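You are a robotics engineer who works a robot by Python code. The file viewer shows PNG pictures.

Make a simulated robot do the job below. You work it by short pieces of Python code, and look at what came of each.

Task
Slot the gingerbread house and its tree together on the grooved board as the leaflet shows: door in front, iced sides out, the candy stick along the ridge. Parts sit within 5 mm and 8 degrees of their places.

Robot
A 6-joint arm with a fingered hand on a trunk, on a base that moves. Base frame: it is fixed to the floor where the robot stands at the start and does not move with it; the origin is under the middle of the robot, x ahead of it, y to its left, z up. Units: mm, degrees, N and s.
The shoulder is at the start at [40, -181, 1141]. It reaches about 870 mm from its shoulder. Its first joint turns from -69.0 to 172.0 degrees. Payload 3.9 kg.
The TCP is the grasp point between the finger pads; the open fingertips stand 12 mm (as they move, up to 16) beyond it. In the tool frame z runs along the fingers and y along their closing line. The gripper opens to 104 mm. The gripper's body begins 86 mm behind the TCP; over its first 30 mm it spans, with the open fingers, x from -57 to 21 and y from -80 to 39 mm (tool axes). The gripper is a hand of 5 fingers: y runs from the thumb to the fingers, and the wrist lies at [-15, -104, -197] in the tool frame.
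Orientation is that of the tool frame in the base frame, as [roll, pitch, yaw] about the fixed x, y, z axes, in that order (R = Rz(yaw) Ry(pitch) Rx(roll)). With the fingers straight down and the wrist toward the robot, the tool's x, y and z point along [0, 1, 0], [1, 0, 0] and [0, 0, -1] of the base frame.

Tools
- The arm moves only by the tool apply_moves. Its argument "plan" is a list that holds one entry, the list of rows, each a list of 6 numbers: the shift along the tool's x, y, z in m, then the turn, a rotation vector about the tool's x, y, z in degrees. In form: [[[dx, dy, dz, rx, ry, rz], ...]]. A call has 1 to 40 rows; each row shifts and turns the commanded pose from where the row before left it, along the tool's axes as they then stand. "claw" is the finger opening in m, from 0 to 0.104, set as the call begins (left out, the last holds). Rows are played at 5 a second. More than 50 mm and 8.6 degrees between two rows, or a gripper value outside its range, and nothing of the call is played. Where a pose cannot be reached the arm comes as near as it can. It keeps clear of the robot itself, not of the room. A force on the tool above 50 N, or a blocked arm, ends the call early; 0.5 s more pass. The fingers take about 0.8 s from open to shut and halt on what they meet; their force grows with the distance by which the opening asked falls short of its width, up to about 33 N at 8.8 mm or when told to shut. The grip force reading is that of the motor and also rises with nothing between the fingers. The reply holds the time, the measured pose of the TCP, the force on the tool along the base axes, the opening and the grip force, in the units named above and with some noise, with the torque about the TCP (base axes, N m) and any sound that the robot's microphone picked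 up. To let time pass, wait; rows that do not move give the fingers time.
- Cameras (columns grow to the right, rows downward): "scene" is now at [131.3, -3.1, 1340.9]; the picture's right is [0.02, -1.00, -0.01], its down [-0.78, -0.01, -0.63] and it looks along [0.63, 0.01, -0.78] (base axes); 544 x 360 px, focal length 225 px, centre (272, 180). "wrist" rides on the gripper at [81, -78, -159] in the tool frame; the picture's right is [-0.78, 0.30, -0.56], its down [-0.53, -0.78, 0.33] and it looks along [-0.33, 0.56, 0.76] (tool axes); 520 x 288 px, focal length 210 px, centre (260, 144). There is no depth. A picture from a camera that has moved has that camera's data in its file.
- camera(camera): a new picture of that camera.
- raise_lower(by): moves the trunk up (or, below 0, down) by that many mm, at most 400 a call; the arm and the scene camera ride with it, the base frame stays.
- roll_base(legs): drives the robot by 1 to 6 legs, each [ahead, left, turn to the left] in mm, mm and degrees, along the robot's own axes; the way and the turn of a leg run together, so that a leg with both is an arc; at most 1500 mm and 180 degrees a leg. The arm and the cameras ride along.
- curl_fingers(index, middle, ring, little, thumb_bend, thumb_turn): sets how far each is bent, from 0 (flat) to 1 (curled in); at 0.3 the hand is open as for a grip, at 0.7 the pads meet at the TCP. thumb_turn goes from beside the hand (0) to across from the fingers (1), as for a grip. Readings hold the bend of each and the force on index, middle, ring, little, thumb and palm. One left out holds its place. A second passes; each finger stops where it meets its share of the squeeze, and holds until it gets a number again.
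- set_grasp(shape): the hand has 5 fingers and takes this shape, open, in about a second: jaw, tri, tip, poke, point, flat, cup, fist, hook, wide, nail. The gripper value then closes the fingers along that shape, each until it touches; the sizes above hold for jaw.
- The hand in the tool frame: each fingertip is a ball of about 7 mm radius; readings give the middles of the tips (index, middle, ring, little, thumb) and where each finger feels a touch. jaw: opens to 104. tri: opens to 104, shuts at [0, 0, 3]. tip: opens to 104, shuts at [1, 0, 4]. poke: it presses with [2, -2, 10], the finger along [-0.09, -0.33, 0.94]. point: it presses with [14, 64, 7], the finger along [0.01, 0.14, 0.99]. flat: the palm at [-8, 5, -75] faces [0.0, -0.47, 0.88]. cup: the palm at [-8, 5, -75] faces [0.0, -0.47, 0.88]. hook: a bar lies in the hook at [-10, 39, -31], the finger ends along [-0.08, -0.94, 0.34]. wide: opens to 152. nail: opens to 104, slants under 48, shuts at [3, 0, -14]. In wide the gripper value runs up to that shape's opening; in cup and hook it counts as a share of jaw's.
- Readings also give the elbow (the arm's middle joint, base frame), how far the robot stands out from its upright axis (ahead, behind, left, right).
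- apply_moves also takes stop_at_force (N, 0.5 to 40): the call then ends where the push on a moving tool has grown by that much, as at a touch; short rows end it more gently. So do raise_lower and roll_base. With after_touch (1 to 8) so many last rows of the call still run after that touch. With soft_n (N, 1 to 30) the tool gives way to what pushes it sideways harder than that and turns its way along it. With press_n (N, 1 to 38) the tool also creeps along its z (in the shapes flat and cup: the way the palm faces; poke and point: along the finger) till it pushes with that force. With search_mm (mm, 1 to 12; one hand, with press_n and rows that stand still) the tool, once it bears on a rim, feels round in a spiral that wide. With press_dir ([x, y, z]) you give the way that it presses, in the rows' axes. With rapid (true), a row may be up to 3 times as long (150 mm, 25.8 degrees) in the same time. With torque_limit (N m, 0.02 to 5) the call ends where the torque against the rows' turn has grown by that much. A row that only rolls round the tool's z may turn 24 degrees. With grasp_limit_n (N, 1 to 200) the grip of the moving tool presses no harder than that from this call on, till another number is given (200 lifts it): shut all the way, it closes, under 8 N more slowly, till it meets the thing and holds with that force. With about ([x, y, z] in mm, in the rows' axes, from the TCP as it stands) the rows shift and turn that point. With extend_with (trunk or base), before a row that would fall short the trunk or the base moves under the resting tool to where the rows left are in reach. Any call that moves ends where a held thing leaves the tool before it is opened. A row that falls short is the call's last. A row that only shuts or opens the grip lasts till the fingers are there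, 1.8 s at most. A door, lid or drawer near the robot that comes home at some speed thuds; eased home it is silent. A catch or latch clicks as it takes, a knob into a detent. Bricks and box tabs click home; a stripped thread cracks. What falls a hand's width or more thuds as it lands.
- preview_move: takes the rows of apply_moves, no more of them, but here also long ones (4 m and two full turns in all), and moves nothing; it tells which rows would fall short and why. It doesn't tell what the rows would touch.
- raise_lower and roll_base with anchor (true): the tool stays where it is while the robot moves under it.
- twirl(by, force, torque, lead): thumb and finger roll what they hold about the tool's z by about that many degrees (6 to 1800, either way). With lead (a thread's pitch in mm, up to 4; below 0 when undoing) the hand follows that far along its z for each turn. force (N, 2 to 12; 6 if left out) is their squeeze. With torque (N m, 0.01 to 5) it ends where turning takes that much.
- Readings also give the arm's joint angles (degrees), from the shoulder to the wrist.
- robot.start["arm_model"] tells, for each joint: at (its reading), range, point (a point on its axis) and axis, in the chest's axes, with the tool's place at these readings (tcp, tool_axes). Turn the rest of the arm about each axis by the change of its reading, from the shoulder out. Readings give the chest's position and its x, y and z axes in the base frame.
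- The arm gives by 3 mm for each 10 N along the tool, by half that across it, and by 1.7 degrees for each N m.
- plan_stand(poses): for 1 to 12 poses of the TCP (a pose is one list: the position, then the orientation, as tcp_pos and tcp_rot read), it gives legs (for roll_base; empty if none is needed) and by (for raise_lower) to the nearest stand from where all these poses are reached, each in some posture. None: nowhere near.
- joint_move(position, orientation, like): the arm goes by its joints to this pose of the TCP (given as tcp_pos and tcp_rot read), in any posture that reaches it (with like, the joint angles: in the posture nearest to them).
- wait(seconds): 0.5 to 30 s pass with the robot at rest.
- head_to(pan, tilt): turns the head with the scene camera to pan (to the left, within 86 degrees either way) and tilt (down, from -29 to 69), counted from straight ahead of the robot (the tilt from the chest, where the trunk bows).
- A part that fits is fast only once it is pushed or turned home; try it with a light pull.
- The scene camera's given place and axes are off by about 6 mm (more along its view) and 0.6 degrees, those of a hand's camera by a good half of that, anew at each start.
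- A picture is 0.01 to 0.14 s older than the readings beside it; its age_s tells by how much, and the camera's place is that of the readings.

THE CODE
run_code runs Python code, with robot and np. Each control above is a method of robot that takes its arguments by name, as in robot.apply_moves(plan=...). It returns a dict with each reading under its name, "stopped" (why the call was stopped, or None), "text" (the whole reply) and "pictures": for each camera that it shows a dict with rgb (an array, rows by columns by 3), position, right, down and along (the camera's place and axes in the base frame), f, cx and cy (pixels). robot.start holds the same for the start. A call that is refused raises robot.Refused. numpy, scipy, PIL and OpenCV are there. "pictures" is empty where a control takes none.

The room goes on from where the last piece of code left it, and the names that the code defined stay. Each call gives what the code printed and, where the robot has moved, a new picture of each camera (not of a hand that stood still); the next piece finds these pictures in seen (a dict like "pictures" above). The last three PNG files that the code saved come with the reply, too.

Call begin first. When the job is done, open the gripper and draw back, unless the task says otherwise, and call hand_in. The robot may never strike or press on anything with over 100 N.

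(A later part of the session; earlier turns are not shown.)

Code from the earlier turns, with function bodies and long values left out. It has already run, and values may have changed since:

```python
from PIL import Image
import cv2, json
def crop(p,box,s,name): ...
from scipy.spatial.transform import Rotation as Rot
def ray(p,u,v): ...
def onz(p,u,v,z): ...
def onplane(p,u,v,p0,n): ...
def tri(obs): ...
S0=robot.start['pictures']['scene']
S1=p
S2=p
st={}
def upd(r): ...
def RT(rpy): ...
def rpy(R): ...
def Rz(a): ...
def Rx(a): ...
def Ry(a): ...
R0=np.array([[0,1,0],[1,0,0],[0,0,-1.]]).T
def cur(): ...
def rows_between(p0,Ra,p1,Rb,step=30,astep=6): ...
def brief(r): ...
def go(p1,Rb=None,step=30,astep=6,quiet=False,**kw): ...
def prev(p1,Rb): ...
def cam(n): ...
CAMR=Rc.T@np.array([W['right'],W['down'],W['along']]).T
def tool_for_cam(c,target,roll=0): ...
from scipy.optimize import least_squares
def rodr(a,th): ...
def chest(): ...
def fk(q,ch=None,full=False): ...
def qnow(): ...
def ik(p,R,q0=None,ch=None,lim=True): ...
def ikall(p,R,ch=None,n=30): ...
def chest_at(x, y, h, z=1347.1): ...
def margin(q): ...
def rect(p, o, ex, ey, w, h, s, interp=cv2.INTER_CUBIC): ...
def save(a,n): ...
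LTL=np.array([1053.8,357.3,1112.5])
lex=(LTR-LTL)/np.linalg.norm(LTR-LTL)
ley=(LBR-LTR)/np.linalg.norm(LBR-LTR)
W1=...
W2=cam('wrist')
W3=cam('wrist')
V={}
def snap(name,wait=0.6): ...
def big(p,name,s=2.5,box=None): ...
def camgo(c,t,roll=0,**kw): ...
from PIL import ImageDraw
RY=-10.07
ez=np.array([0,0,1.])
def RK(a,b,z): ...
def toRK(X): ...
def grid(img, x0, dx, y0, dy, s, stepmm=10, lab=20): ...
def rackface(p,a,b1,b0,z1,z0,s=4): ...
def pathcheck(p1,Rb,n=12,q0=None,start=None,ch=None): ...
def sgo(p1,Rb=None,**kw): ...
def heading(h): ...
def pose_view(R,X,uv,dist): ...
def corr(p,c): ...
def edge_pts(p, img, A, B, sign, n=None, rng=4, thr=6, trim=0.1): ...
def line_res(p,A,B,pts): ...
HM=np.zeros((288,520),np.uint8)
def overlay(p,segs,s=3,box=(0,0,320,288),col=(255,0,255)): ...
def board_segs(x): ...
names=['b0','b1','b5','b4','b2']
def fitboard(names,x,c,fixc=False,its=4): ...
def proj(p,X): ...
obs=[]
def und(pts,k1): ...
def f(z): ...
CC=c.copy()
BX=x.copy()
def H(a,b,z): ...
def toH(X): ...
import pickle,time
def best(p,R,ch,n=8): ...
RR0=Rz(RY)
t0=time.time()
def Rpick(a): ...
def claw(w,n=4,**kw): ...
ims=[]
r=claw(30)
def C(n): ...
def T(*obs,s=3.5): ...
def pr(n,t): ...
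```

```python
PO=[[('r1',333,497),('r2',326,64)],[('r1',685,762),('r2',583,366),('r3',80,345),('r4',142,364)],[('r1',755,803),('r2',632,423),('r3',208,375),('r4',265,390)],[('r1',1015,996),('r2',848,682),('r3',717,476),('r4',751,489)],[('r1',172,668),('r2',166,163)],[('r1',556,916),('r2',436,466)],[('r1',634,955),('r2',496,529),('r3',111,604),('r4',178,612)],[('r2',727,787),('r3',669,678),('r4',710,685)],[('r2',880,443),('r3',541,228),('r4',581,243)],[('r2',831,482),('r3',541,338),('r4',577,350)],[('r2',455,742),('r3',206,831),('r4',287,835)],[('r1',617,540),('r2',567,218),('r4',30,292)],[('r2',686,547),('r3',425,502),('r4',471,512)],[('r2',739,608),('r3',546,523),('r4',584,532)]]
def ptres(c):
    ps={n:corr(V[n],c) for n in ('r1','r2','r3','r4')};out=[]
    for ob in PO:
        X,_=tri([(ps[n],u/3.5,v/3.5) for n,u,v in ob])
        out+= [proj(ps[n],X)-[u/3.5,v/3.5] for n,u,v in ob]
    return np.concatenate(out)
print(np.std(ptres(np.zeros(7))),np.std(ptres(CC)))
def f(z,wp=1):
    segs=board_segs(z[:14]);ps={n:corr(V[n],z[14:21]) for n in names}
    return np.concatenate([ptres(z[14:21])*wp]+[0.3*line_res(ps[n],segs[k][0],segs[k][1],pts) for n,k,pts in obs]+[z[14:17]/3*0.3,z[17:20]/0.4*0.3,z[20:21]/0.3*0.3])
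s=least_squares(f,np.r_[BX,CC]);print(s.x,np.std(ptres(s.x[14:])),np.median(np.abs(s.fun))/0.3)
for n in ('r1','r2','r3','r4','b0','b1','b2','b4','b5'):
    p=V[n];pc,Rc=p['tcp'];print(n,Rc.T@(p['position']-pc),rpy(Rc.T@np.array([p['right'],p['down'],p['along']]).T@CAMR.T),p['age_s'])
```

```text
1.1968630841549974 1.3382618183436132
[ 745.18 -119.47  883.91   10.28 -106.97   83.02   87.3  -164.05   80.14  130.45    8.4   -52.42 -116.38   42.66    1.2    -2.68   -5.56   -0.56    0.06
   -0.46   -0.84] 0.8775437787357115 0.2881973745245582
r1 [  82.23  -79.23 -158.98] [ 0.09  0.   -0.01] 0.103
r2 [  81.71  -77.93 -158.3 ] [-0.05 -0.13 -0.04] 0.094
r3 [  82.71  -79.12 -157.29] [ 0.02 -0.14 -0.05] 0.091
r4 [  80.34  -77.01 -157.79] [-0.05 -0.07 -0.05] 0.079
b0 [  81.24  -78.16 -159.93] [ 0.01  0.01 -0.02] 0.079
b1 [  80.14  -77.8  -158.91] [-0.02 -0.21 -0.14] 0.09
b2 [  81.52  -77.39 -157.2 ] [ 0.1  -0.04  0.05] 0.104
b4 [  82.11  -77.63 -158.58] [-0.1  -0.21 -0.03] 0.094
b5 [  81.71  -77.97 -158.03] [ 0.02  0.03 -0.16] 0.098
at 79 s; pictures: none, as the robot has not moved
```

```python
V['w1'],V['w2'],V['w3']=W1,W2,W3
for n in V: V[n]['mask']=HM
ln=np.cross(lex,ley);ln/=np.linalg.norm(ln);ley2=np.cross(ln,lex)
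LV=['w1','w2','w3','r1','r2','r3','r4','b4','b1']
S=1.5
RI={};RM={}
for n in LV:
    p=C(n);RI[n]=cv2.cvtColor(rect(p,LTL,lex,ley2,425,300,S),cv2.COLOR_RGB2GRAY).astype(np.float32)
    q=dict(p);m=((1-cv2.dilate(HM,np.ones((9,9),np.uint8)))*255).astype(np.uint8);m[:4]=0;m[-4:]=0;m[:,:4]=0
    q['rgb']=m;RM[n]=rect(q,LTL,lex,ley2,425,300,S,cv2.INTER_NEAREST)>0
tracks=[];hw=24
for ref in ['w1','w2','w3']:
    m=cv2.erode(RM[ref].astype(np.uint8),np.ones((2*hw+3,2*hw+3),np.uint8));m[:40]=0;m[-40:]=0;m[:,:40]=0;m[:,-40:]=0
    cs=cv2.goodFeaturesToTrack(RI[ref],40,0.03,28,mask=m,blockSize=15)
    for cx_,cy_ in cs[:,0].astype(int):
        tp=RI[ref][cy_-hw:cy_+hw+1,cx_-hw:cx_+hw+1];tr=[(ref,cx_,cy_)]
        for n in LV:
            if n==ref:continue
            R_=hw+14
            if not RM[n][cy_-R_:cy_+R_+1,cx_-R_:cx_+R_+1].all():continue
            mm=cv2.matchTemplate(RI[n][cy_-R_:cy_+R_+1,cx_-R_:cx_+R_+1],tp,cv2.TM_CCOEFF_NORMED)
            j,i=np.unravel_index(mm.argmax(),mm.shape)
            if mm[j,i]<0.85 or min(i,j)<1 or max(i,j)>mm.shape[0]-2:continue
            di=0.5*(mm[j,i-1]-mm[j,i+1])/(mm[j,i-1]-2*mm[j,i]+mm[j,i+1]);dj=0.5*(mm[j-1,i]-mm[j+1,i])/(mm[j-1,i]-2*mm[j,i]+mm[j+1,i])
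            tr.append((n,cx_+i+di-14,cy_+j+dj-14))
        if len(tr)>1: tracks.append([(n,*proj(C(n),LTL+lex*(a+0.5)/S+ley2*(b+0.5)/S)) for n,a,b in tr])
from collections import Counter
print(len(tracks),Counter(o[0] for t in tracks for o in t))
AV=sorted(set(LV+names))
def cams(z,free):
    out={}
    for i,n in enumerate(AV):
        p=corr(V[n],z[:7])
        if free: p=corr(p,z[27+6*i:33+6*i])
        p['cx']=260+z[8];p['cy']=144+z[9];out[n]=p
    return out
def ba(z,free,sp=1,sr=0.2,intr=1):
    ps=cams(z,free);k1=z[7]/100;out=[]
    n_=ln+lex*z[10]/100+ley2*z[11]/100;o_=LTL+ln*z[12]
    for t in tracks:
        uv=und(np.array([o[1:] for o in t]),k1)
        X=np.mean([onplane(ps[o[0]],*u,o_,n_) for o,u in zip(t,uv)],0)
        out+=[proj(ps[o[0]],X)-u for o,u in zip(t,uv)]
    a=np.concatenate(out);out=[]
    for ob in PO:
        uv=und(np.array([o[1:] for o in ob])/3.5,k1)
        X,_=tri([(ps[o[0]],*u) for o,u in zip(ob,uv)])
        out+=[proj(ps[o[0]],X)-u for o,u in zip(ob,uv)]
    b=np.concatenate(out)
    segs=board_segs(z[13:27])
    d=np.concatenate([line_res(ps[n],segs[k][0],segs[k][1],und(pts,k1)) for n,k,pts in obs])
    pri=[z[:3]/3*.3,z[3:6]/.4*.3,z[6:10]/(np.array([1,2,2,2])*intr)*.3]
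    if free: pri.append((z[27:].reshape(-1,6)/np.array([sp]*3+[sr]*3)*.3).ravel())
    return a,b,d,np.concatenate(pri)
for free in (0,1):
    z0=np.r_[CC,np.zeros(6),BX,np.zeros(6*len(AV)*free)]
    s=least_squares(lambda z:np.concatenate([w*r for w,r in zip((1,0.6,0.5,1),ba(z,free))]),z0,loss='soft_l1',f_scale=0.4,max_nfev=12)
    a,b,d,_=ba(s.x,free);print(free,[round(float(np.median(np.abs(t))),2) for t in (a,b,d)],s.x[:27])
for i,n in enumerate(AV):
    Cm=np.array([V[n]['right'],V[n]['down'],V[n]['along']]).T;e=s.x[27+6*i:33+6*i];print(n,Cm@e[:3],Cm@e[3:])
```

```text
66 Counter({'w1': 38, 'w2': 25, 'r2': 25, 'r1': 23, 'w3': 23, 'r3': 23, 'r4': 23, 'b1': 8, 'b4': 1})
0 [0.28, 0.45, 0.25] [   2.13   -0.44   -5.97   -0.3    -0.15    0.12   -0.35    0.04    0.05   -0.11   -2.38   -3.51  -21.19  745.68 -119.3   884.11    9.94 -107.18   83.24
   87.94 -163.85   80.52  130.93    8.49  -52.55 -116.44   42.43]
1 [0.04, 0.17, 0.11] [   1.6     2.54   -3.52   -0.21   -0.23    0.07   -0.22    0.16   -0.06    0.57   -1.83   -3.83  -19.02  745.33 -120.63  882.31   10.12 -107.08   83.16
   87.6  -163.36   80.42  130.67    8.5   -52.56 -116.14   42.27]
b0 [ 0.13 -0.47 -0.13] [-0.01 -0.02  0.01]
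b1 [-1.35  0.29 -0.41] [-0.03  0.   -0.03]
b2 [0.42 0.09 0.14] [-0.04 -0.06  0.09]
b4 [ 0.52 -0.15  0.16] [ 0.08  0.08 -0.01]
b5 [-0.21  0.18  1.03] [ 0.03 -0.17  0.01]
r1 [ 0.28 -0.6   0.64] [-0.07  0.08  0.1 ]
r2 [0.13 0.87 0.76] [-0.12  0.09 -0.09]
r3 [ 0.76 -1.16 -0.97] [ 0.11 -0.15 -0.05]
r4 [-0.11  0.79 -0.38] [ 0.07 -0.01 -0.05]
w1 [-0.03 -0.82  0.12] [-0.06  0.06 -0.03]
w2 [-0.29  0.49 -0.71] [ 0.05 -0.05  0.13]
w3 [-0.89 -0.27 -0.03] [-0.   -0.    0.08]
at 79 s; pictures: none, as the robot has not moved
```

```python
z0=s.x.copy()
s=least_squares(lambda z:np.concatenate([w*r for w,r in zip((1,0.6,0.5,1),ba(z,1,0.7,0.1,0.001))]+[[(z[21]-80)/0.3*0.3]]),z0,loss='soft_l1',f_scale=0.4,max_nfev=12)
a,b,d,_=ba(s.x,1);print([round(float(np.median(np.abs(t))),2) for t in (a,b,d)],s.x[:27])
print(np.sqrt(np.diag(np.linalg.inv(s.jac.T@s.jac)))[:27]*0.3)
CC=s.x[:7].copy();BX=s.x[13:27].copy();BAZ=s.x.copy();PC=cams(s.x,1)
HO=BX[:3].copy();HY=BX[3];HR=Rz(HY)
def T(*obs,s=3.5):
    X,res=tri([(PC[n],u/s,v/s) for n,u,v in obs]); return X,np.round(np.abs(res).max(),1)
for nm,ob in zip('roofL_tlf roofL_trf roofR_tlf roofR_trf wallL_tlf wallL_trf wallR_tlf wallR_trf door_apex door_candy treeB star roofRcandyL roofRcandyR'.split(),PO): pr(nm,T(*ob))
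pr('star apex',T(('r1',672,476),('r2',612,103)))
save(np.vstack([rackface(PC['r2'],745.5,490,170,1015,865),rackface(PC['r3'],745.5,490,170,1015,865)]),'a.png')
```

```text
[0.04, 0.16, 0.12] [   1.65    2.55   -3.64   -0.09   -0.24    0.1    -0.02    0.03    0.     -0.05   -1.87   -3.86  -19.    745.37 -120.62  882.23   10.12 -107.     83.12
   87.55 -163.3    80.38  130.67    8.49  -52.56 -116.13   42.27]
[0.75 0.87 1.26 0.08 0.09 0.09 0.04 0.07 0.   0.15 0.3  0.29 1.6  0.74 0.79 1.34 0.11 0.34 0.29 0.34 0.55 0.26 0.53 0.08 0.21 0.47 0.52]
roofL_tlf [761.89 335.82 964.45] [691.44 463.86 964.45] 0.1
roofL_trf [740.04 215.47 964.83] [690.96 341.55 964.83] 1.6
roofR_tlf [736.51 190.64 964.05] [691.83 316.48 964.05] 0.5
roofR_trf [715.07  71.04 963.51] [691.63 194.98 963.51] 1.1
wallL_tlf [712.51 342.19 938.58] [641.7  461.5  938.58] 0.0
wallL_trf [691.03 224.88 937.97] [641.06 342.24 937.97] 0.1
wallR_tlf [688.   197.9  936.19] [642.79 315.15 936.19] 0.3
wallR_trf [666.68  80.77 935.18] [642.28 196.1  935.18] 0.1
door_apex [778.28 122.19 998.37] [744.93 256.39 998.37] 0.2
door_candy [776.35 121.73 961.89] [743.11 255.6  961.89] 0.2
treeB [629.36 160.63 947.89] [591.58 268.2  947.89] 0.7
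star [800.25 267.45 939.21] [741.16 403.25 939.21] 0.6
roofRcandyL [727.54 146.41 933.61] [690.73 271.36 933.61] 0.5
roofRcandyR [722.55 115.33 932.91] [691.25 239.89 932.91] 0.4
star apex [ 800.79  266.36 1003.22] [ 741.88  402.28 1003.22] 0.7
at 79 s; pictures: a.png
```

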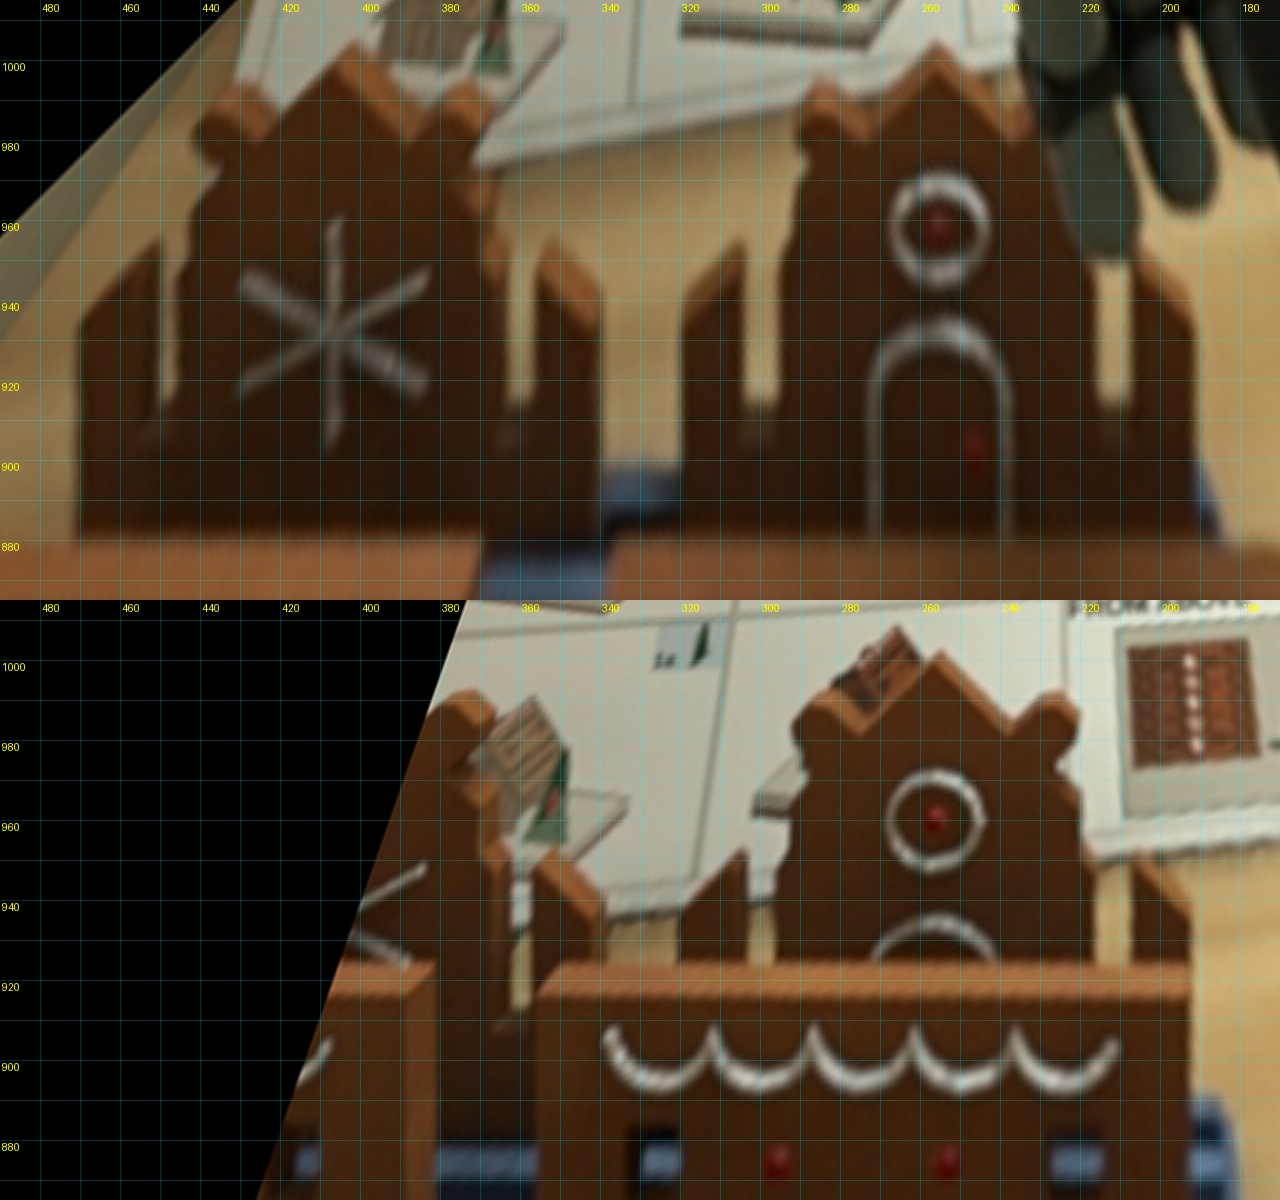

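```python
def tips_overlay(p,tcp,tips,s=5,box=(210,110,330,250)):
    im=Image.fromarray(p['rgb']).crop(box);im=im.resize((im.width*s,im.height*s),Image.BICUBIC);d=ImageDraw.Draw(im)
    for t in tips:
        X=tcp[0]+tcp[1]@np.array(t);u=(proj(p,X)-box[:2])*s;r_=7*p['f']/((X-p['position'])@p['along'])*s
        d.ellipse([u[0]-r_,u[1]-r_,u[0]+r_,u[1]+r_],outline=(255,0,255))
    return np.array(im)
sgo([690,-270,1080],Rz(-30)@R0,quiet=True)
heading(40)
upd(robot.head_to(pan=-25,tilt=48))
RP=RR0@R0
sgo(RK(746,255.5,1045),RP)
p=snap('g1');tips=[st['fingertips'][i] for i in (0,1,4)]
save(np.hstack([tips_overlay(p,p['tcp'],tips),tips_overlay(corr(p,CC),p['tcp'],tips)]),'a.png')
big(p,'b.png',3.5,(0,0,300,288))
```

```text
t 83.9 pos [799.3, 123.2, 1080.9] rot [179.9, -0.4, 99.4] F [0.0, -0.1, 0.0] M [0.03, -0.01, -0.02] w 28.7 gf 0.1 ff [0.0, 0.0, 0.1, 0.1, 0.0, 0.0] stop None
[191.1, 80.4, 39.5]
t 86.3 pos [778.4, 122.5, 1044.5] rot [180.0, 0.1, 79.7] F [0.0, 0.4, 0.6] M [-0.01, 0.0, 0.03] w 28.7 gf 0.1 ff [0.0, 0.0, 0.0, 0.0, 0.0, 0.0] stop None
   > joints allow a turn about the tool's z of: [40.0, -130.0]
at 87 s; pictures: scene, wrist, a.png, b.png
```

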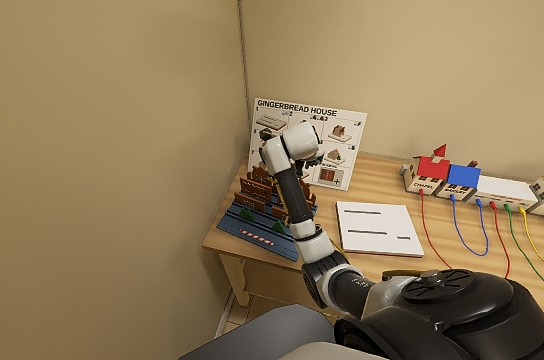

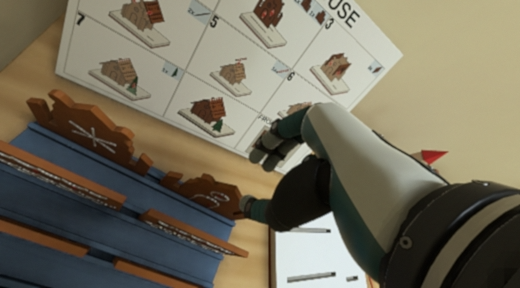

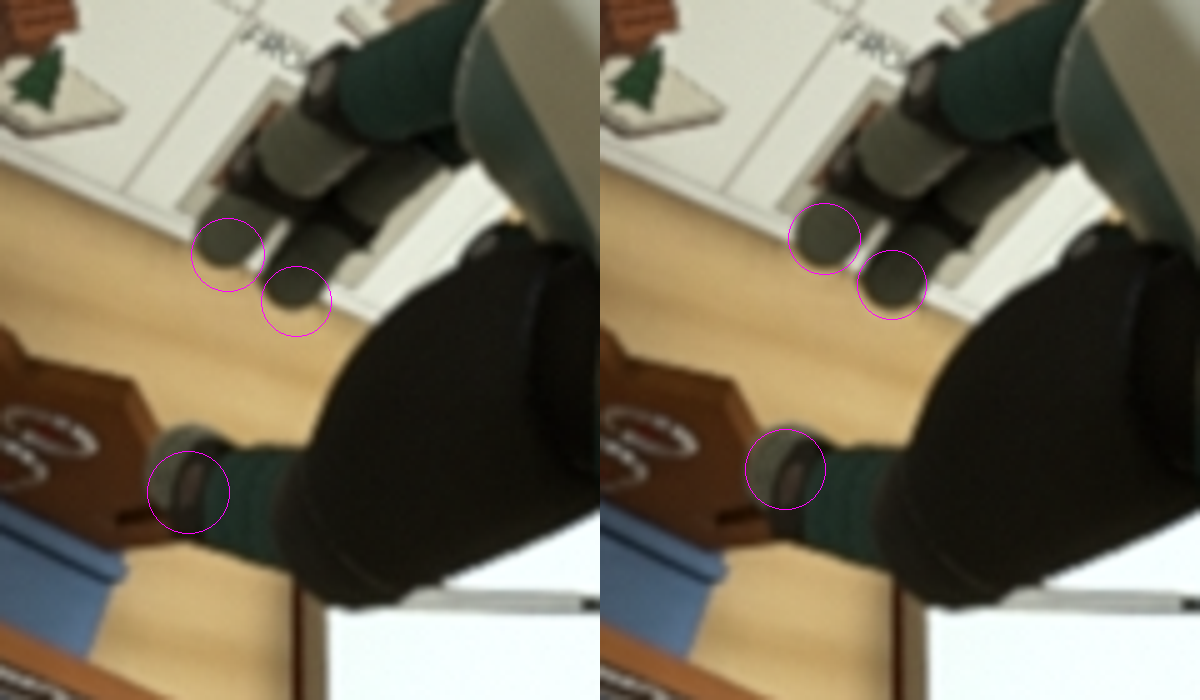

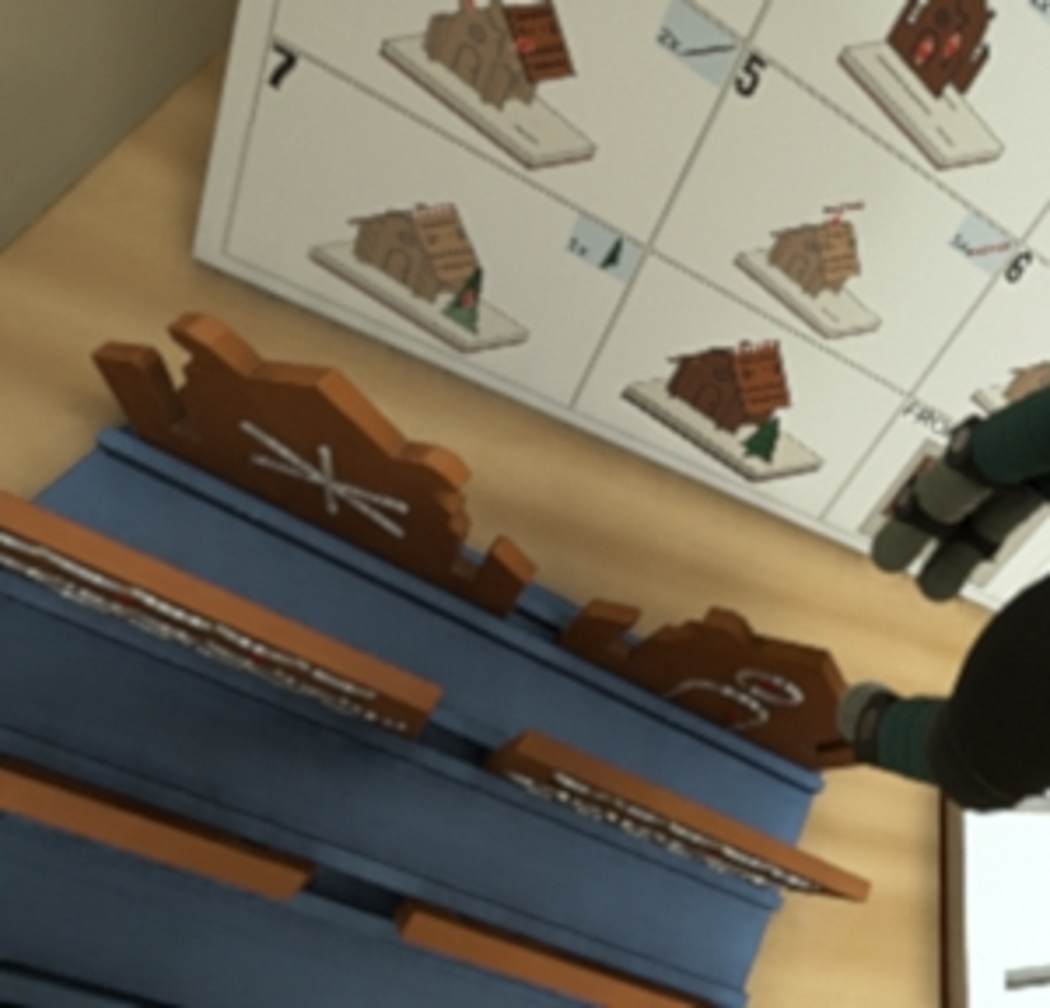

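```python
save(np.vstack([rackface(C('g1'),743,490,170,1015,855),rackface(PC['r3'],743,490,170,1015,855)]),'a.png')
PC['g1']=C('g1')
pr('door candy',T(('r2',831,482),('r3',541,338),('g1',770,688)))
pr('roofR tlf',T(('r2',632,423),('r3',208,375),('g1',519,745)))
pr('roofR trf',T(('r2',848,682),('r3',717,476),('g1',864,902)))
pr('star',T(('r2',567,218),('r1',617,540),('g1',329,480)))
for uv in [(821,785),(779,905)]:
    print(toRK(onplane(C('g1'),uv[0]/3.5,uv[1]/3.5,RK(0,0,876),ez)))
```

```text
door candy [775.89 121.72 962.16] [742.66 255.51 962.16] 0.2
roofR tlf [738.56 191.21 961.8 ] [693.75 317.4  961.8 ] 1.2
roofR trf [715.92  70.67 962.65] [692.53 194.76 962.65] 1.2
star [800.35 267.52 940.3 ] [741.24 403.34 940.3 ] 0.8
[741.01 184.39 876.  ]
[689.24 183.62 876.  ]
at 87 s; pictures: a.png
```

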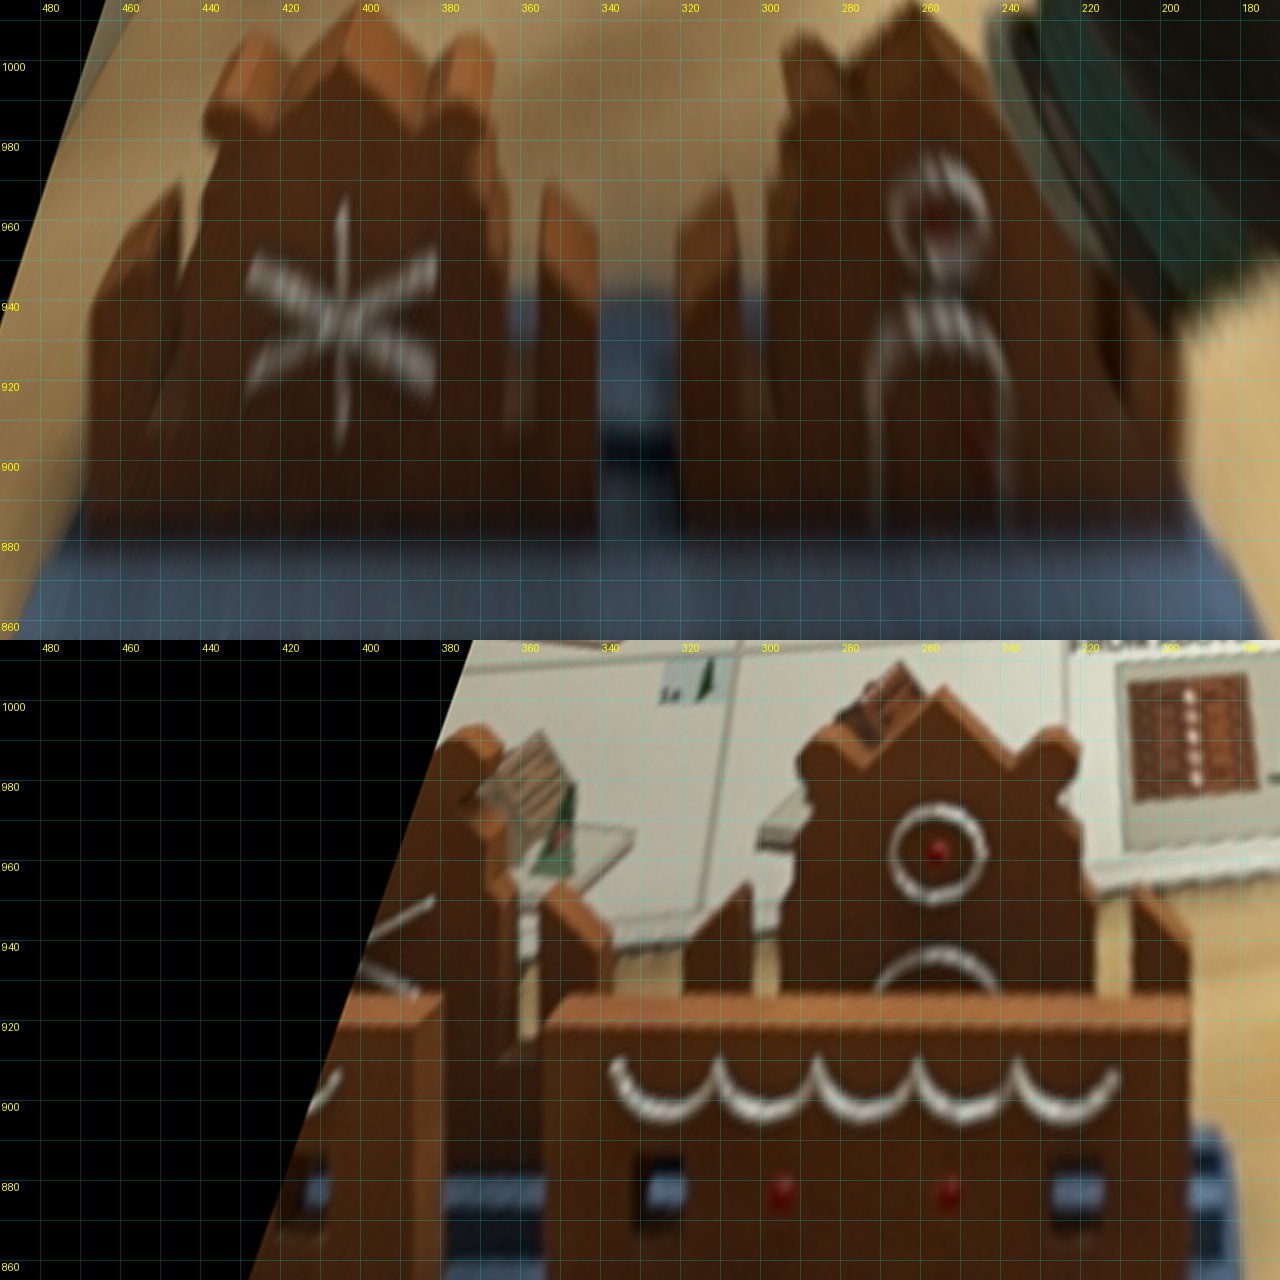

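```python
def dmove(d,rot=None,step=20,astep=5,pad=0,quiet=False,**kw):
    p0,Ra=cur();Rb=Ra if rot is None else rot@Ra
    rows=rows_between(p0,Ra,p0+np.array(d,float),Rb,step,astep)+[[0]*6]*pad
    r=upd(robot.apply_moves(plan=[rows],**kw))
    if not quiet or r['stopped']: brief(r)
    return r
sgo(RK(747,255.5,1015),RP,quiet=True)
go(RK(747,255.5,985),RP,step=8,stop_at_force=4)
p=snap('g2');print(toRK(cur()[0]))
r=claw(14,3);brief(r)
r=claw(0,6,grasp_limit_n=12);brief(r);print(r['text'])
big(snap('g3'),'a.png',4,(100,90,340,288))
```

```text
t 89.7 pos [780.9, 120.3, 986.3] rot [180.0, 0.2, 80.3] F [0.4, 0.8, -0.6] M [-0.02, -0.03, 0.0] w 28.7 gf 0.1 ff [0.0, 0.0, 0.0, 0.0, 0.0, 0.0] stop None
   > joints allow a turn about the tool's z of: [60.0, -140.0]
[747.93 255.01 986.6 ]
t 92.1 pos [781.0, 120.3, 986.8] rot [180.0, 0.1, 80.3] F [-0.2, -0.5, 0.6] M [0.0, -0.01, 0.01] w 9.8 gf 1.3 ff [0.1, 0.0, 0.0, 0.0, 0.1, 0.0] stop None
   > mean force: [-0.15, 0.02, 0.17]
   > joints allow a turn about the tool's z of: [60.0, -140.0]
t 93.9 pos [781.1, 120.4, 986.5] rot [180.0, 0.1, 80.3] F [0.3, 0.1, -0.7] M [0.01, -0.06, 0.03] w 5.7 gf 12.1 ff [4.3, 5.2, 0.0, 0.0, 9.3, 0.1] stop None
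   > mean force: [0.12, 0.14, 0.04]
   > touch: [[7.7, 4.2, 2.5], [-8.7, 2.8, 3.9], -, -, [0.0, -3.4, 2.9]]
   > joints allow a turn about the tool's z of: [60.0, -140.0]
clock: 93.9
tcp_pos: [781.1, 120.4, 986.5]
tcp_rot: [180.0, 0.1, 80.3]
contact_force: [0.3, 0.1, -0.7]
mean force: [0.12, 0.14, 0.04]
moment: [0.01, -0.06, 0.03]
gripper_width: 5.7
grip_force: 12.1
shape: tri
bend: [0.69, 0.69, 1.0, 1.0, 0.68, 1.0]
finger forces: [4.3, 5.2, 0.0, 0.0, 9.3, 0.1]
fingertips: [[8.0, 8.9, 4.4], [-9.5, 9.6, 4.2], [-25.3, -5.6, -65.4], [-37.2, -5.8, -70.0], [0.4, -8.6, 1.9]]
touch: [[7.7, 4.2, 2.5], [-8.7, 2.8, 3.9], -, -, [0.0, -3.4, 2.9]]
joint angles: [17.0, 6.5, 0.0, 101.5, -20.8, -92.4, 42.6]
elbow: [433.7, -5.8, 1041.7]
joints allow a turn about the tool's z of: [60.0, -140.0]
trunk travel left (down, up): [-450.0, 7.0]
robot x, y, heading: [191.2, 80.4, 39.5]
stands out: [526.0, 320.0, 284.0, 400.0]
chest position: [170.4, 57.6, 1346.4]
chest axes: [[0.7748, 0.6323, -0.0012], [-0.6323, 0.7748, 0.0024], [0.0024, -0.0011, 1.0]]
head pan, tilt: [-25.0, 47.9]
at 95 s; pictures: scene, wrist, a.png
```

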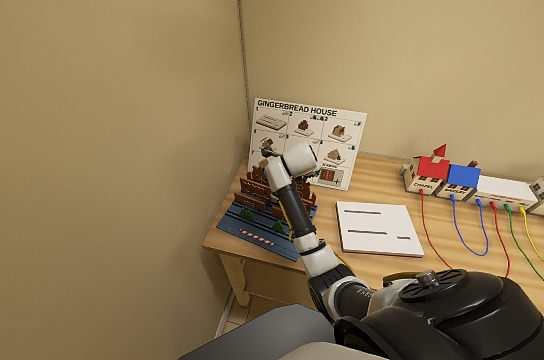

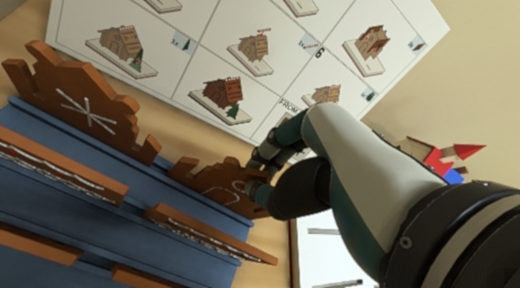

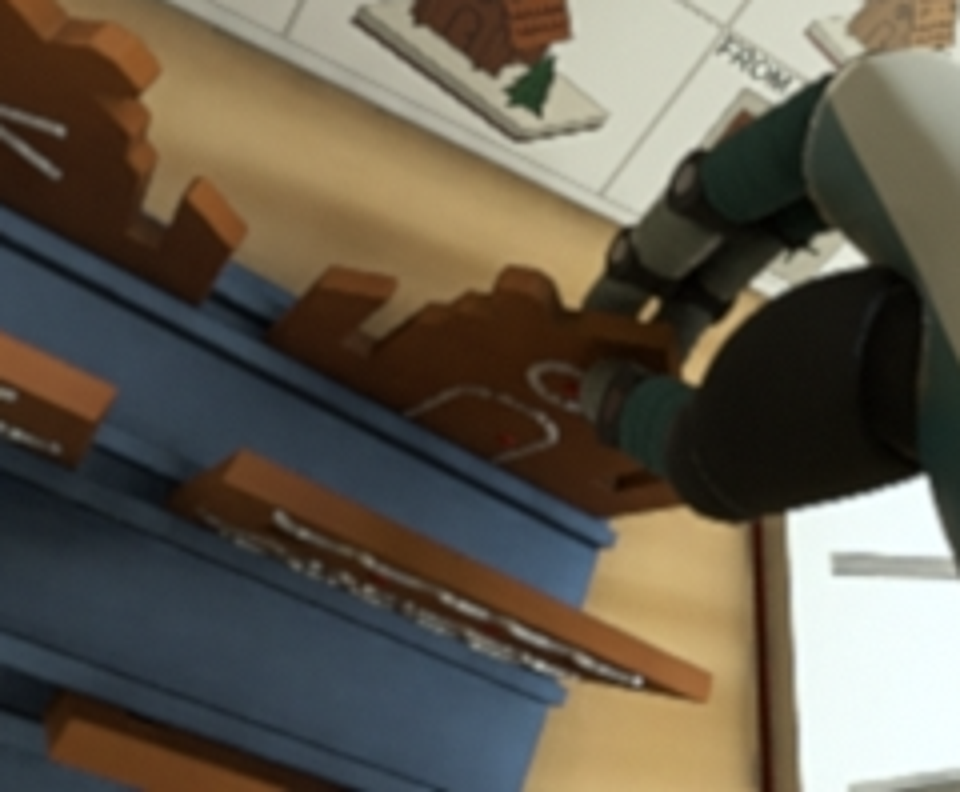

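```python
G_pick=cur()
r=dmove([0,0,25],step=4,stop_at_force=6)
big(snap('g4'),'a.png',4,(100,90,340,288))
if not r['stopped']:
    r=dmove([0,0,100],step=15)
    r=upd(robot.wait(seconds=1));brief(r)
    big(snap('g5'),'b.png',4,(100,90,340,288))
```

```text
t 96.3 pos [780.5, 120.1, 1012.2] rot [180.0, 0.1, 80.3] F [0.5, 0.2, -1.6] M [-0.01, 0.01, -0.02] w 5.5 gf 12.0 ff [4.5, 4.8, 0.0, 0.0, 9.2, 0.0] stop None
   > touch: [[8.1, 4.0, 2.3], [-8.8, 3.5, 2.5], -, -, [0.4, -3.4, 2.9]]
   > joints allow a turn about the tool's z of: [50.0, -140.0]
t 98.9 pos [781.5, 121.0, 1110.8] rot [180.0, 0.1, 80.3] F [0.1, -0.2, 0.2] M [0.01, -0.03, -0.01] w 6.1 gf 12.0 ff [4.6, 4.8, 0.0, 0.1, 9.3, 0.0] stop None
   > touch: [[9.2, 3.5, 3.3], [-9.0, 3.7, 2.9], -, -, [-0.1, -3.9, 1.8]]
   > joints allow a turn about the tool's z of: [20.0, -120.0]
t 99.9 pos [781.4, 121.1, 1110.3] rot [180.0, 0.1, 80.3] F [-0.3, 0.1, -1.2] M [0.01, 0.02, -0.01] w 6.2 gf 11.9 ff [4.8, 4.5, 0.1, 0.0, 9.3, 0.0] stop None
   > mean force: [-0.15, 0.25, -0.61]
   > touch: [[8.7, 3.6, 3.7], [-8.3, 3.9, 3.0], -, -, [0.3, -2.8, 1.6]]
at 100 s; pictures: scene, wrist, a.png, b.png
```

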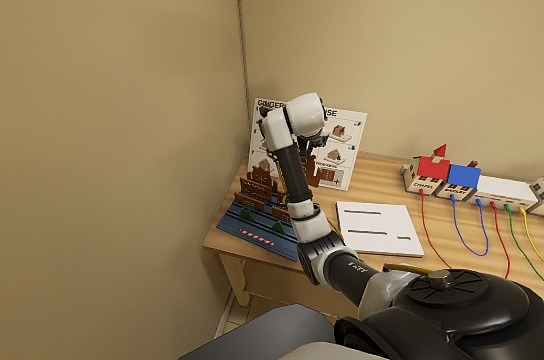

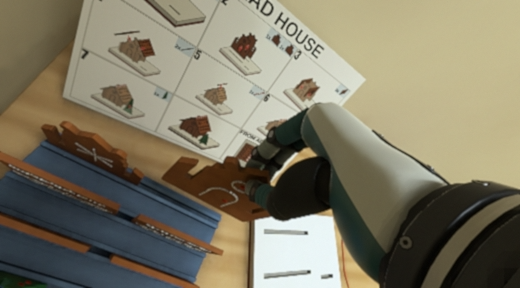

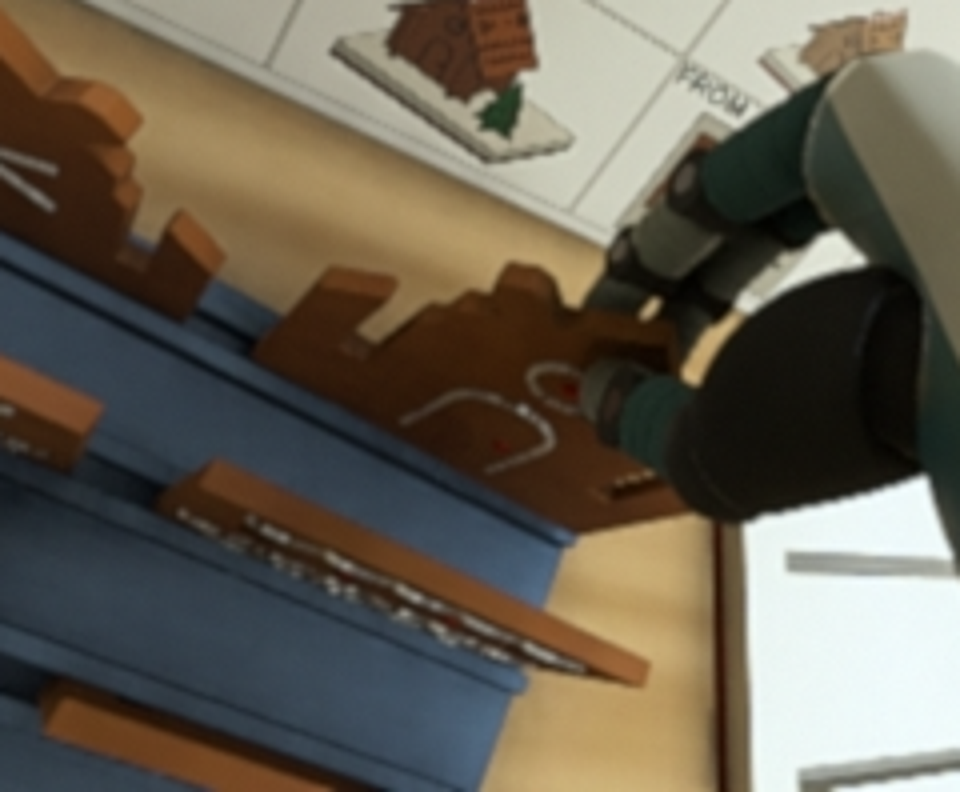

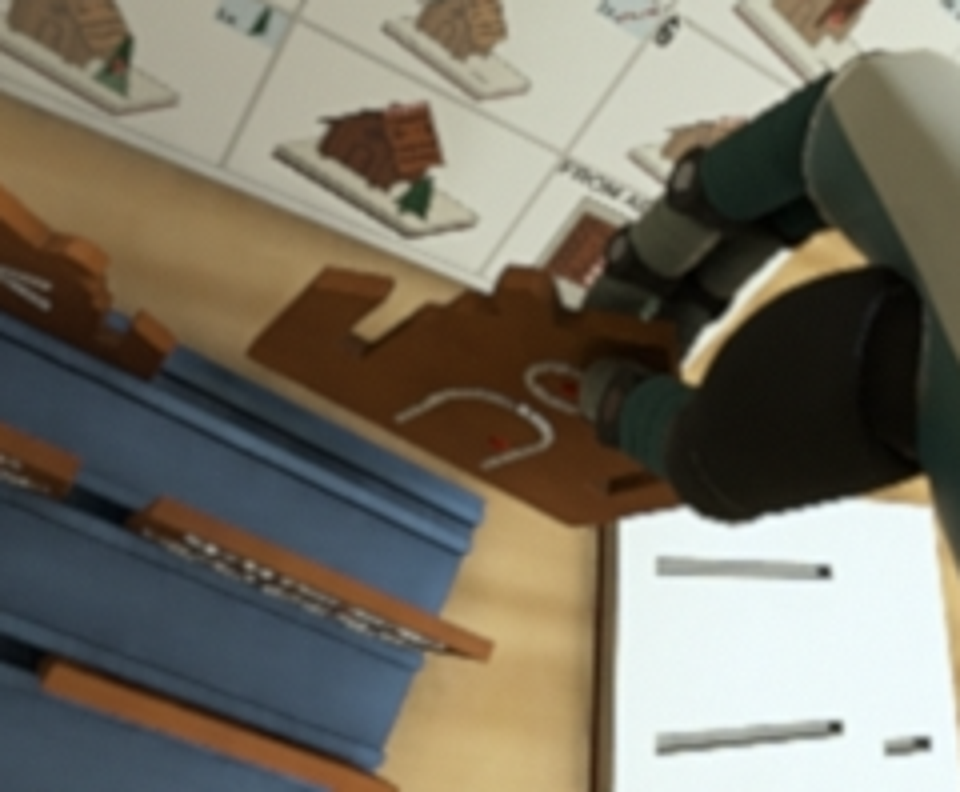

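```python
def heading(h,slow=False,dxy=(0,0)):
    d=h-st['robot x, y, heading'][2]
    kw={'stop_at_force':15} if slow else {}
    r=upd(robot.roll_base(legs=[[float(dxy[0]),float(dxy[1]),float(d)]],**kw));brief(r);print(r['robot x, y, heading']);return r
sgo(RK(730,250,1105),Rz(15)@R0,step=15,astep=4,quiet=True)
heading(0,True)
upd(robot.head_to(pan=-15,tilt=50))
RB=HR@R0
sgo(H(-40,0,165),RB,step=15,astep=4)
big(snap('g6',1),'a.png',4,(60,60,340,288))
S6=cam('scene');big(S6,'b.png',6,(200,110,380,250))
```

```text
t 108.8 pos [656.7, -252.9, 1105.9] rot [-179.9, -0.3, 65.6] F [0.1, 0.2, -0.6] M [-0.02, 0.04, -0.01] w 6.2 gf 12.5 ff [4.7, 4.5, 0.0, 0.0, 9.1, 0.0] stop None
   > touch: [[9.6, 3.2, 3.4], [-9.0, 4.8, 3.0], -, -, [-0.5, -3.4, 1.9]]
[191.3, 76.5, 0.1]
t 112.5 pos [705.9, -126.3, 1046.4] rot [179.9, 0.2, 99.9] F [1.2, 0.1, -0.1] M [0.03, 0.01, 0.0] w 5.6 gf 11.9 ff [5.0, 4.1, 0.0, 0.0, 9.1, 0.0] stop None
   > touch: [[8.4, 4.9, 3.2], [-8.6, 4.1, 3.8], -, -, [-0.2, -2.9, 2.1]]
   > joints allow a turn about the tool's z of: [20.0, -70.0]
at 113 s; pictures: scene, wrist, a.png, b.png
```

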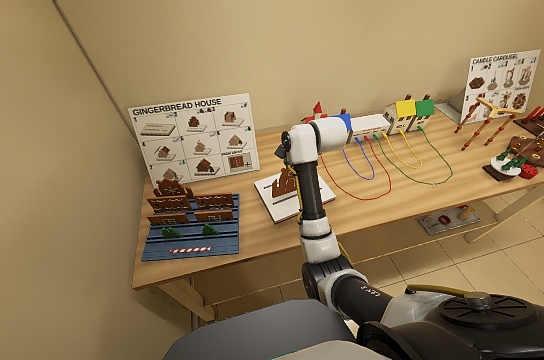

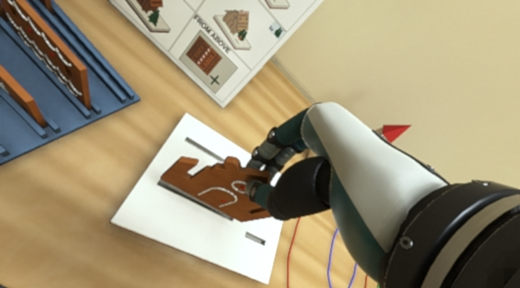

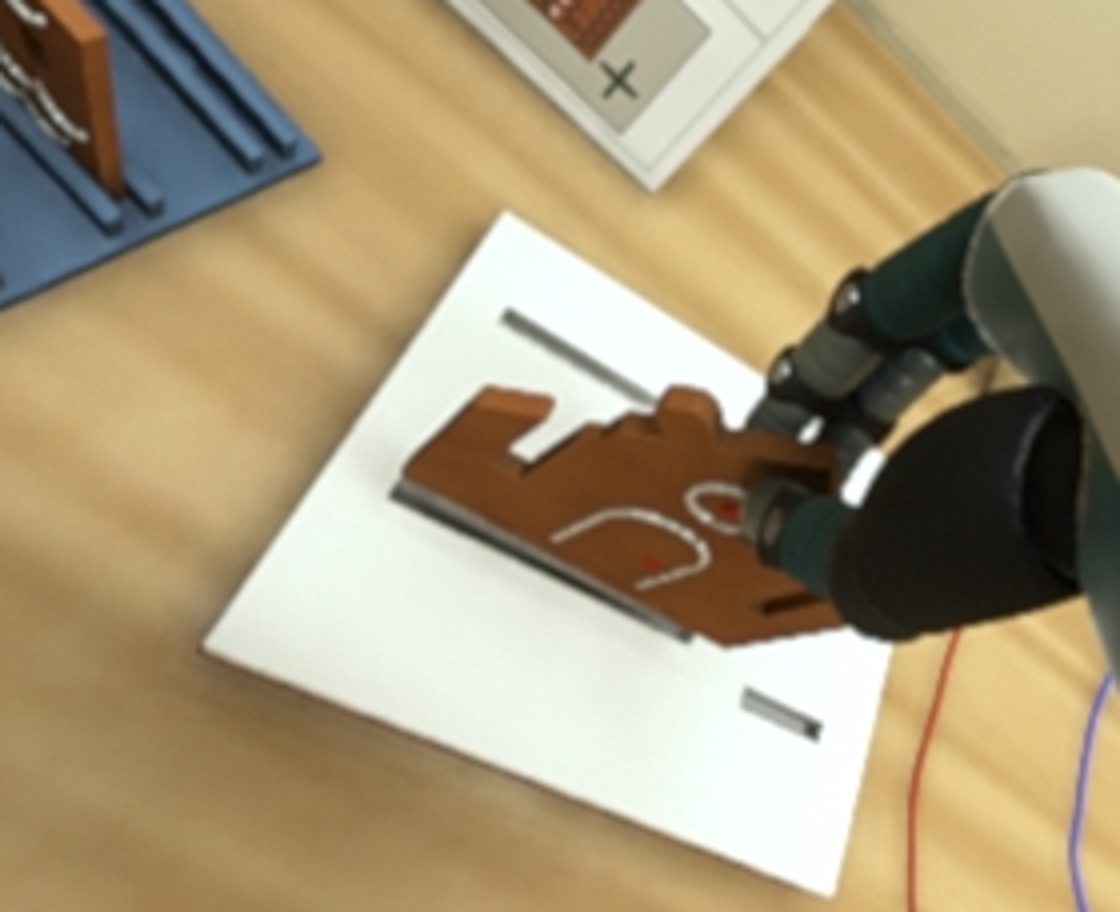

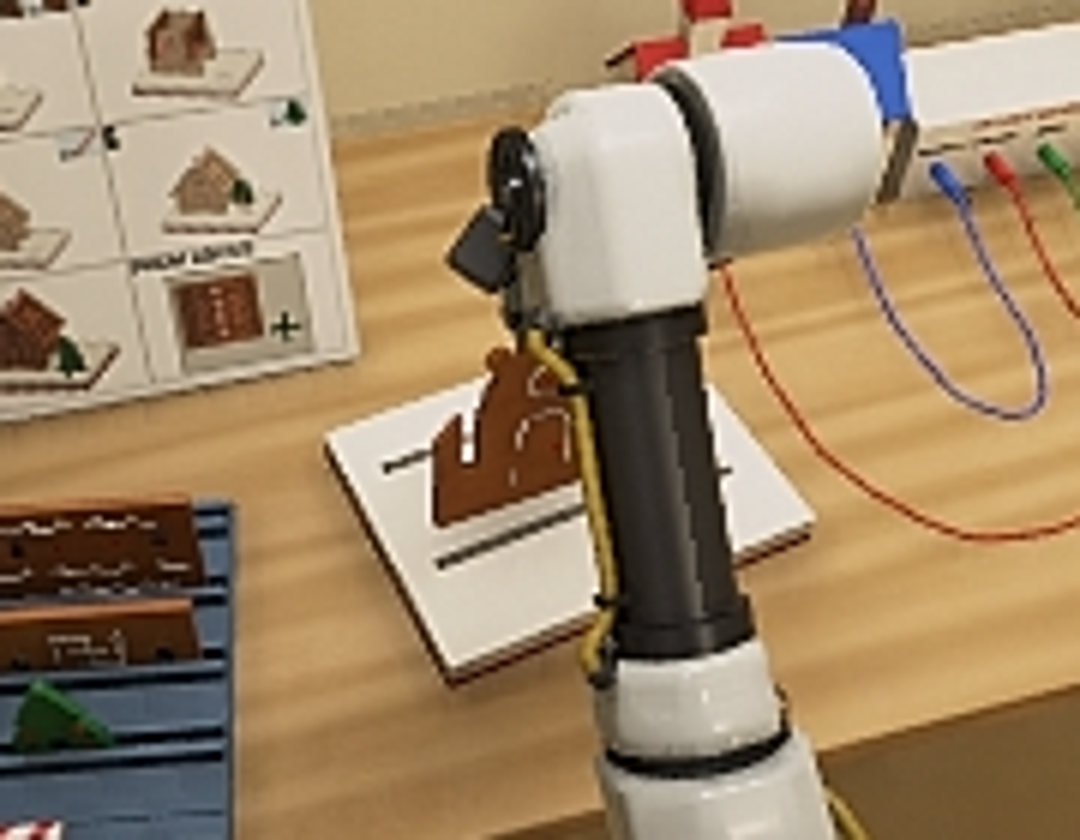

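```python
def corr_w(p,e):  # world-frame tweak: shift e[:3], rotation e[3:6] (deg) about the camera
    q=dict(p);R=Rot.from_rotvec(e[3:6],degrees=True).as_matrix()
    q['position']=p['position']+e[:3]
    for k in('right','down','along'):q[k]=R@p[k]
    return q
def brownmask(p,dil=2):
    a=p['rgb'].astype(float);m=((a[...,2]<0.42*a[...,0])&(a[...,1]<0.66*a[...,0]))|((a[...,1]>1.25*a[...,0])&(a[...,1]>1.25*a[...,2]))
    return cv2.dilate(m.astype(np.uint8),np.ones((2*dil+1,2*dil+1),np.uint8))
def reg(p,sp=0.8,sr=0.12,rngs=(3,2,2),mask=None,extra=(),verbose=True,skip=()):
    img=p['rgb'][...,2].astype(float);e=np.zeros(6)
    m=brownmask(p,2)
    if mask is not None:m=m|mask
    segs=[sg for k,sg in enumerate(board_segs(BX)) if k not in skip]+list(extra)
    for rg in rngs:
        q=corr_w(p,e);q['mask']=m
        ob=[(A,B,edge_pts(q,img,A,B,sg,rng=rg,thr=15,n=int(np.clip(np.linalg.norm(proj(q,A)-proj(q,B))/3,1,30)))) for A,B,sg in segs];ob=[o for o in ob if o[2]]
        s=least_squares(lambda z:np.concatenate([line_res(corr_w(p,z),*o) for o in ob]+[z[:3]/sp*0.6,z[3:]/sr*0.6]),e,loss='cauchy',f_scale=0.4);e=s.x
    if verbose:print('reg',len(s.fun)-6,round(np.median(np.abs(s.fun[:-6])),2),e)
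    return corr_w(p,e)
def orth(p): return corr(p,np.zeros(6))
# scene mount from several pictures
SC=np.zeros(6)
Sall=[S0,S2,S1,S6]
for rg in (4,3,2,2):
    ob=[]
    for i,p in enumerate(Sall):
        q=corr(p,SC);q['mask']=brownmask(p,2);img=p['rgb'][...,2].astype(float)
        ob+=[(i,A,B,edge_pts(q,img,A,B,sg,rng=rg,thr=25)) for A,B,sg in board_segs(BX)[:4]]
    ob=[o for o in ob if o[3]]
    s=least_squares(lambda z:np.concatenate([line_res(corr(Sall[o[0]],z),*o[1:]) for o in ob]+[z[:3]/6*1,z[3:]/0.6*1]),SC,loss='cauchy',f_scale=0.4);SC=s.x
    print(SC,len(s.fun),np.median(np.abs(s.fun)))
Wc=reg(C('g6'),mask=HM);Sc=reg(corr(S6,SC),sp=1.5,sr=0.15,rngs=(1.5,1.5))
save(overlay(Wc,board_segs(BX),5,(90,100,300,288)),'a.png');save(overlay(Sc,board_segs(BX),10,(245,150,345,235)),'b.png')
```

```text
[-1.02 -3.64 -9.27  0.08  0.11 -0.17] 121 0.12461988989029656
[ 0.17 -3.19 -8.07  0.13  0.08 -0.17] 144 0.1074469225251354
[ 0.27 -3.37 -8.18  0.12  0.07 -0.16] 145 0.10554455127892018
[ 0.28 -3.37 -8.19  0.12  0.07 -0.16] 145 0.10629252745771933
reg 138 0.16 [ 0.35  1.15 -0.23 -0.01 -0.04  0.06]
reg 44 0.08 [ 0.03  0.16  0.07  0.01 -0.01  0.02]
at 113 s; pictures: a.png, b.png
```

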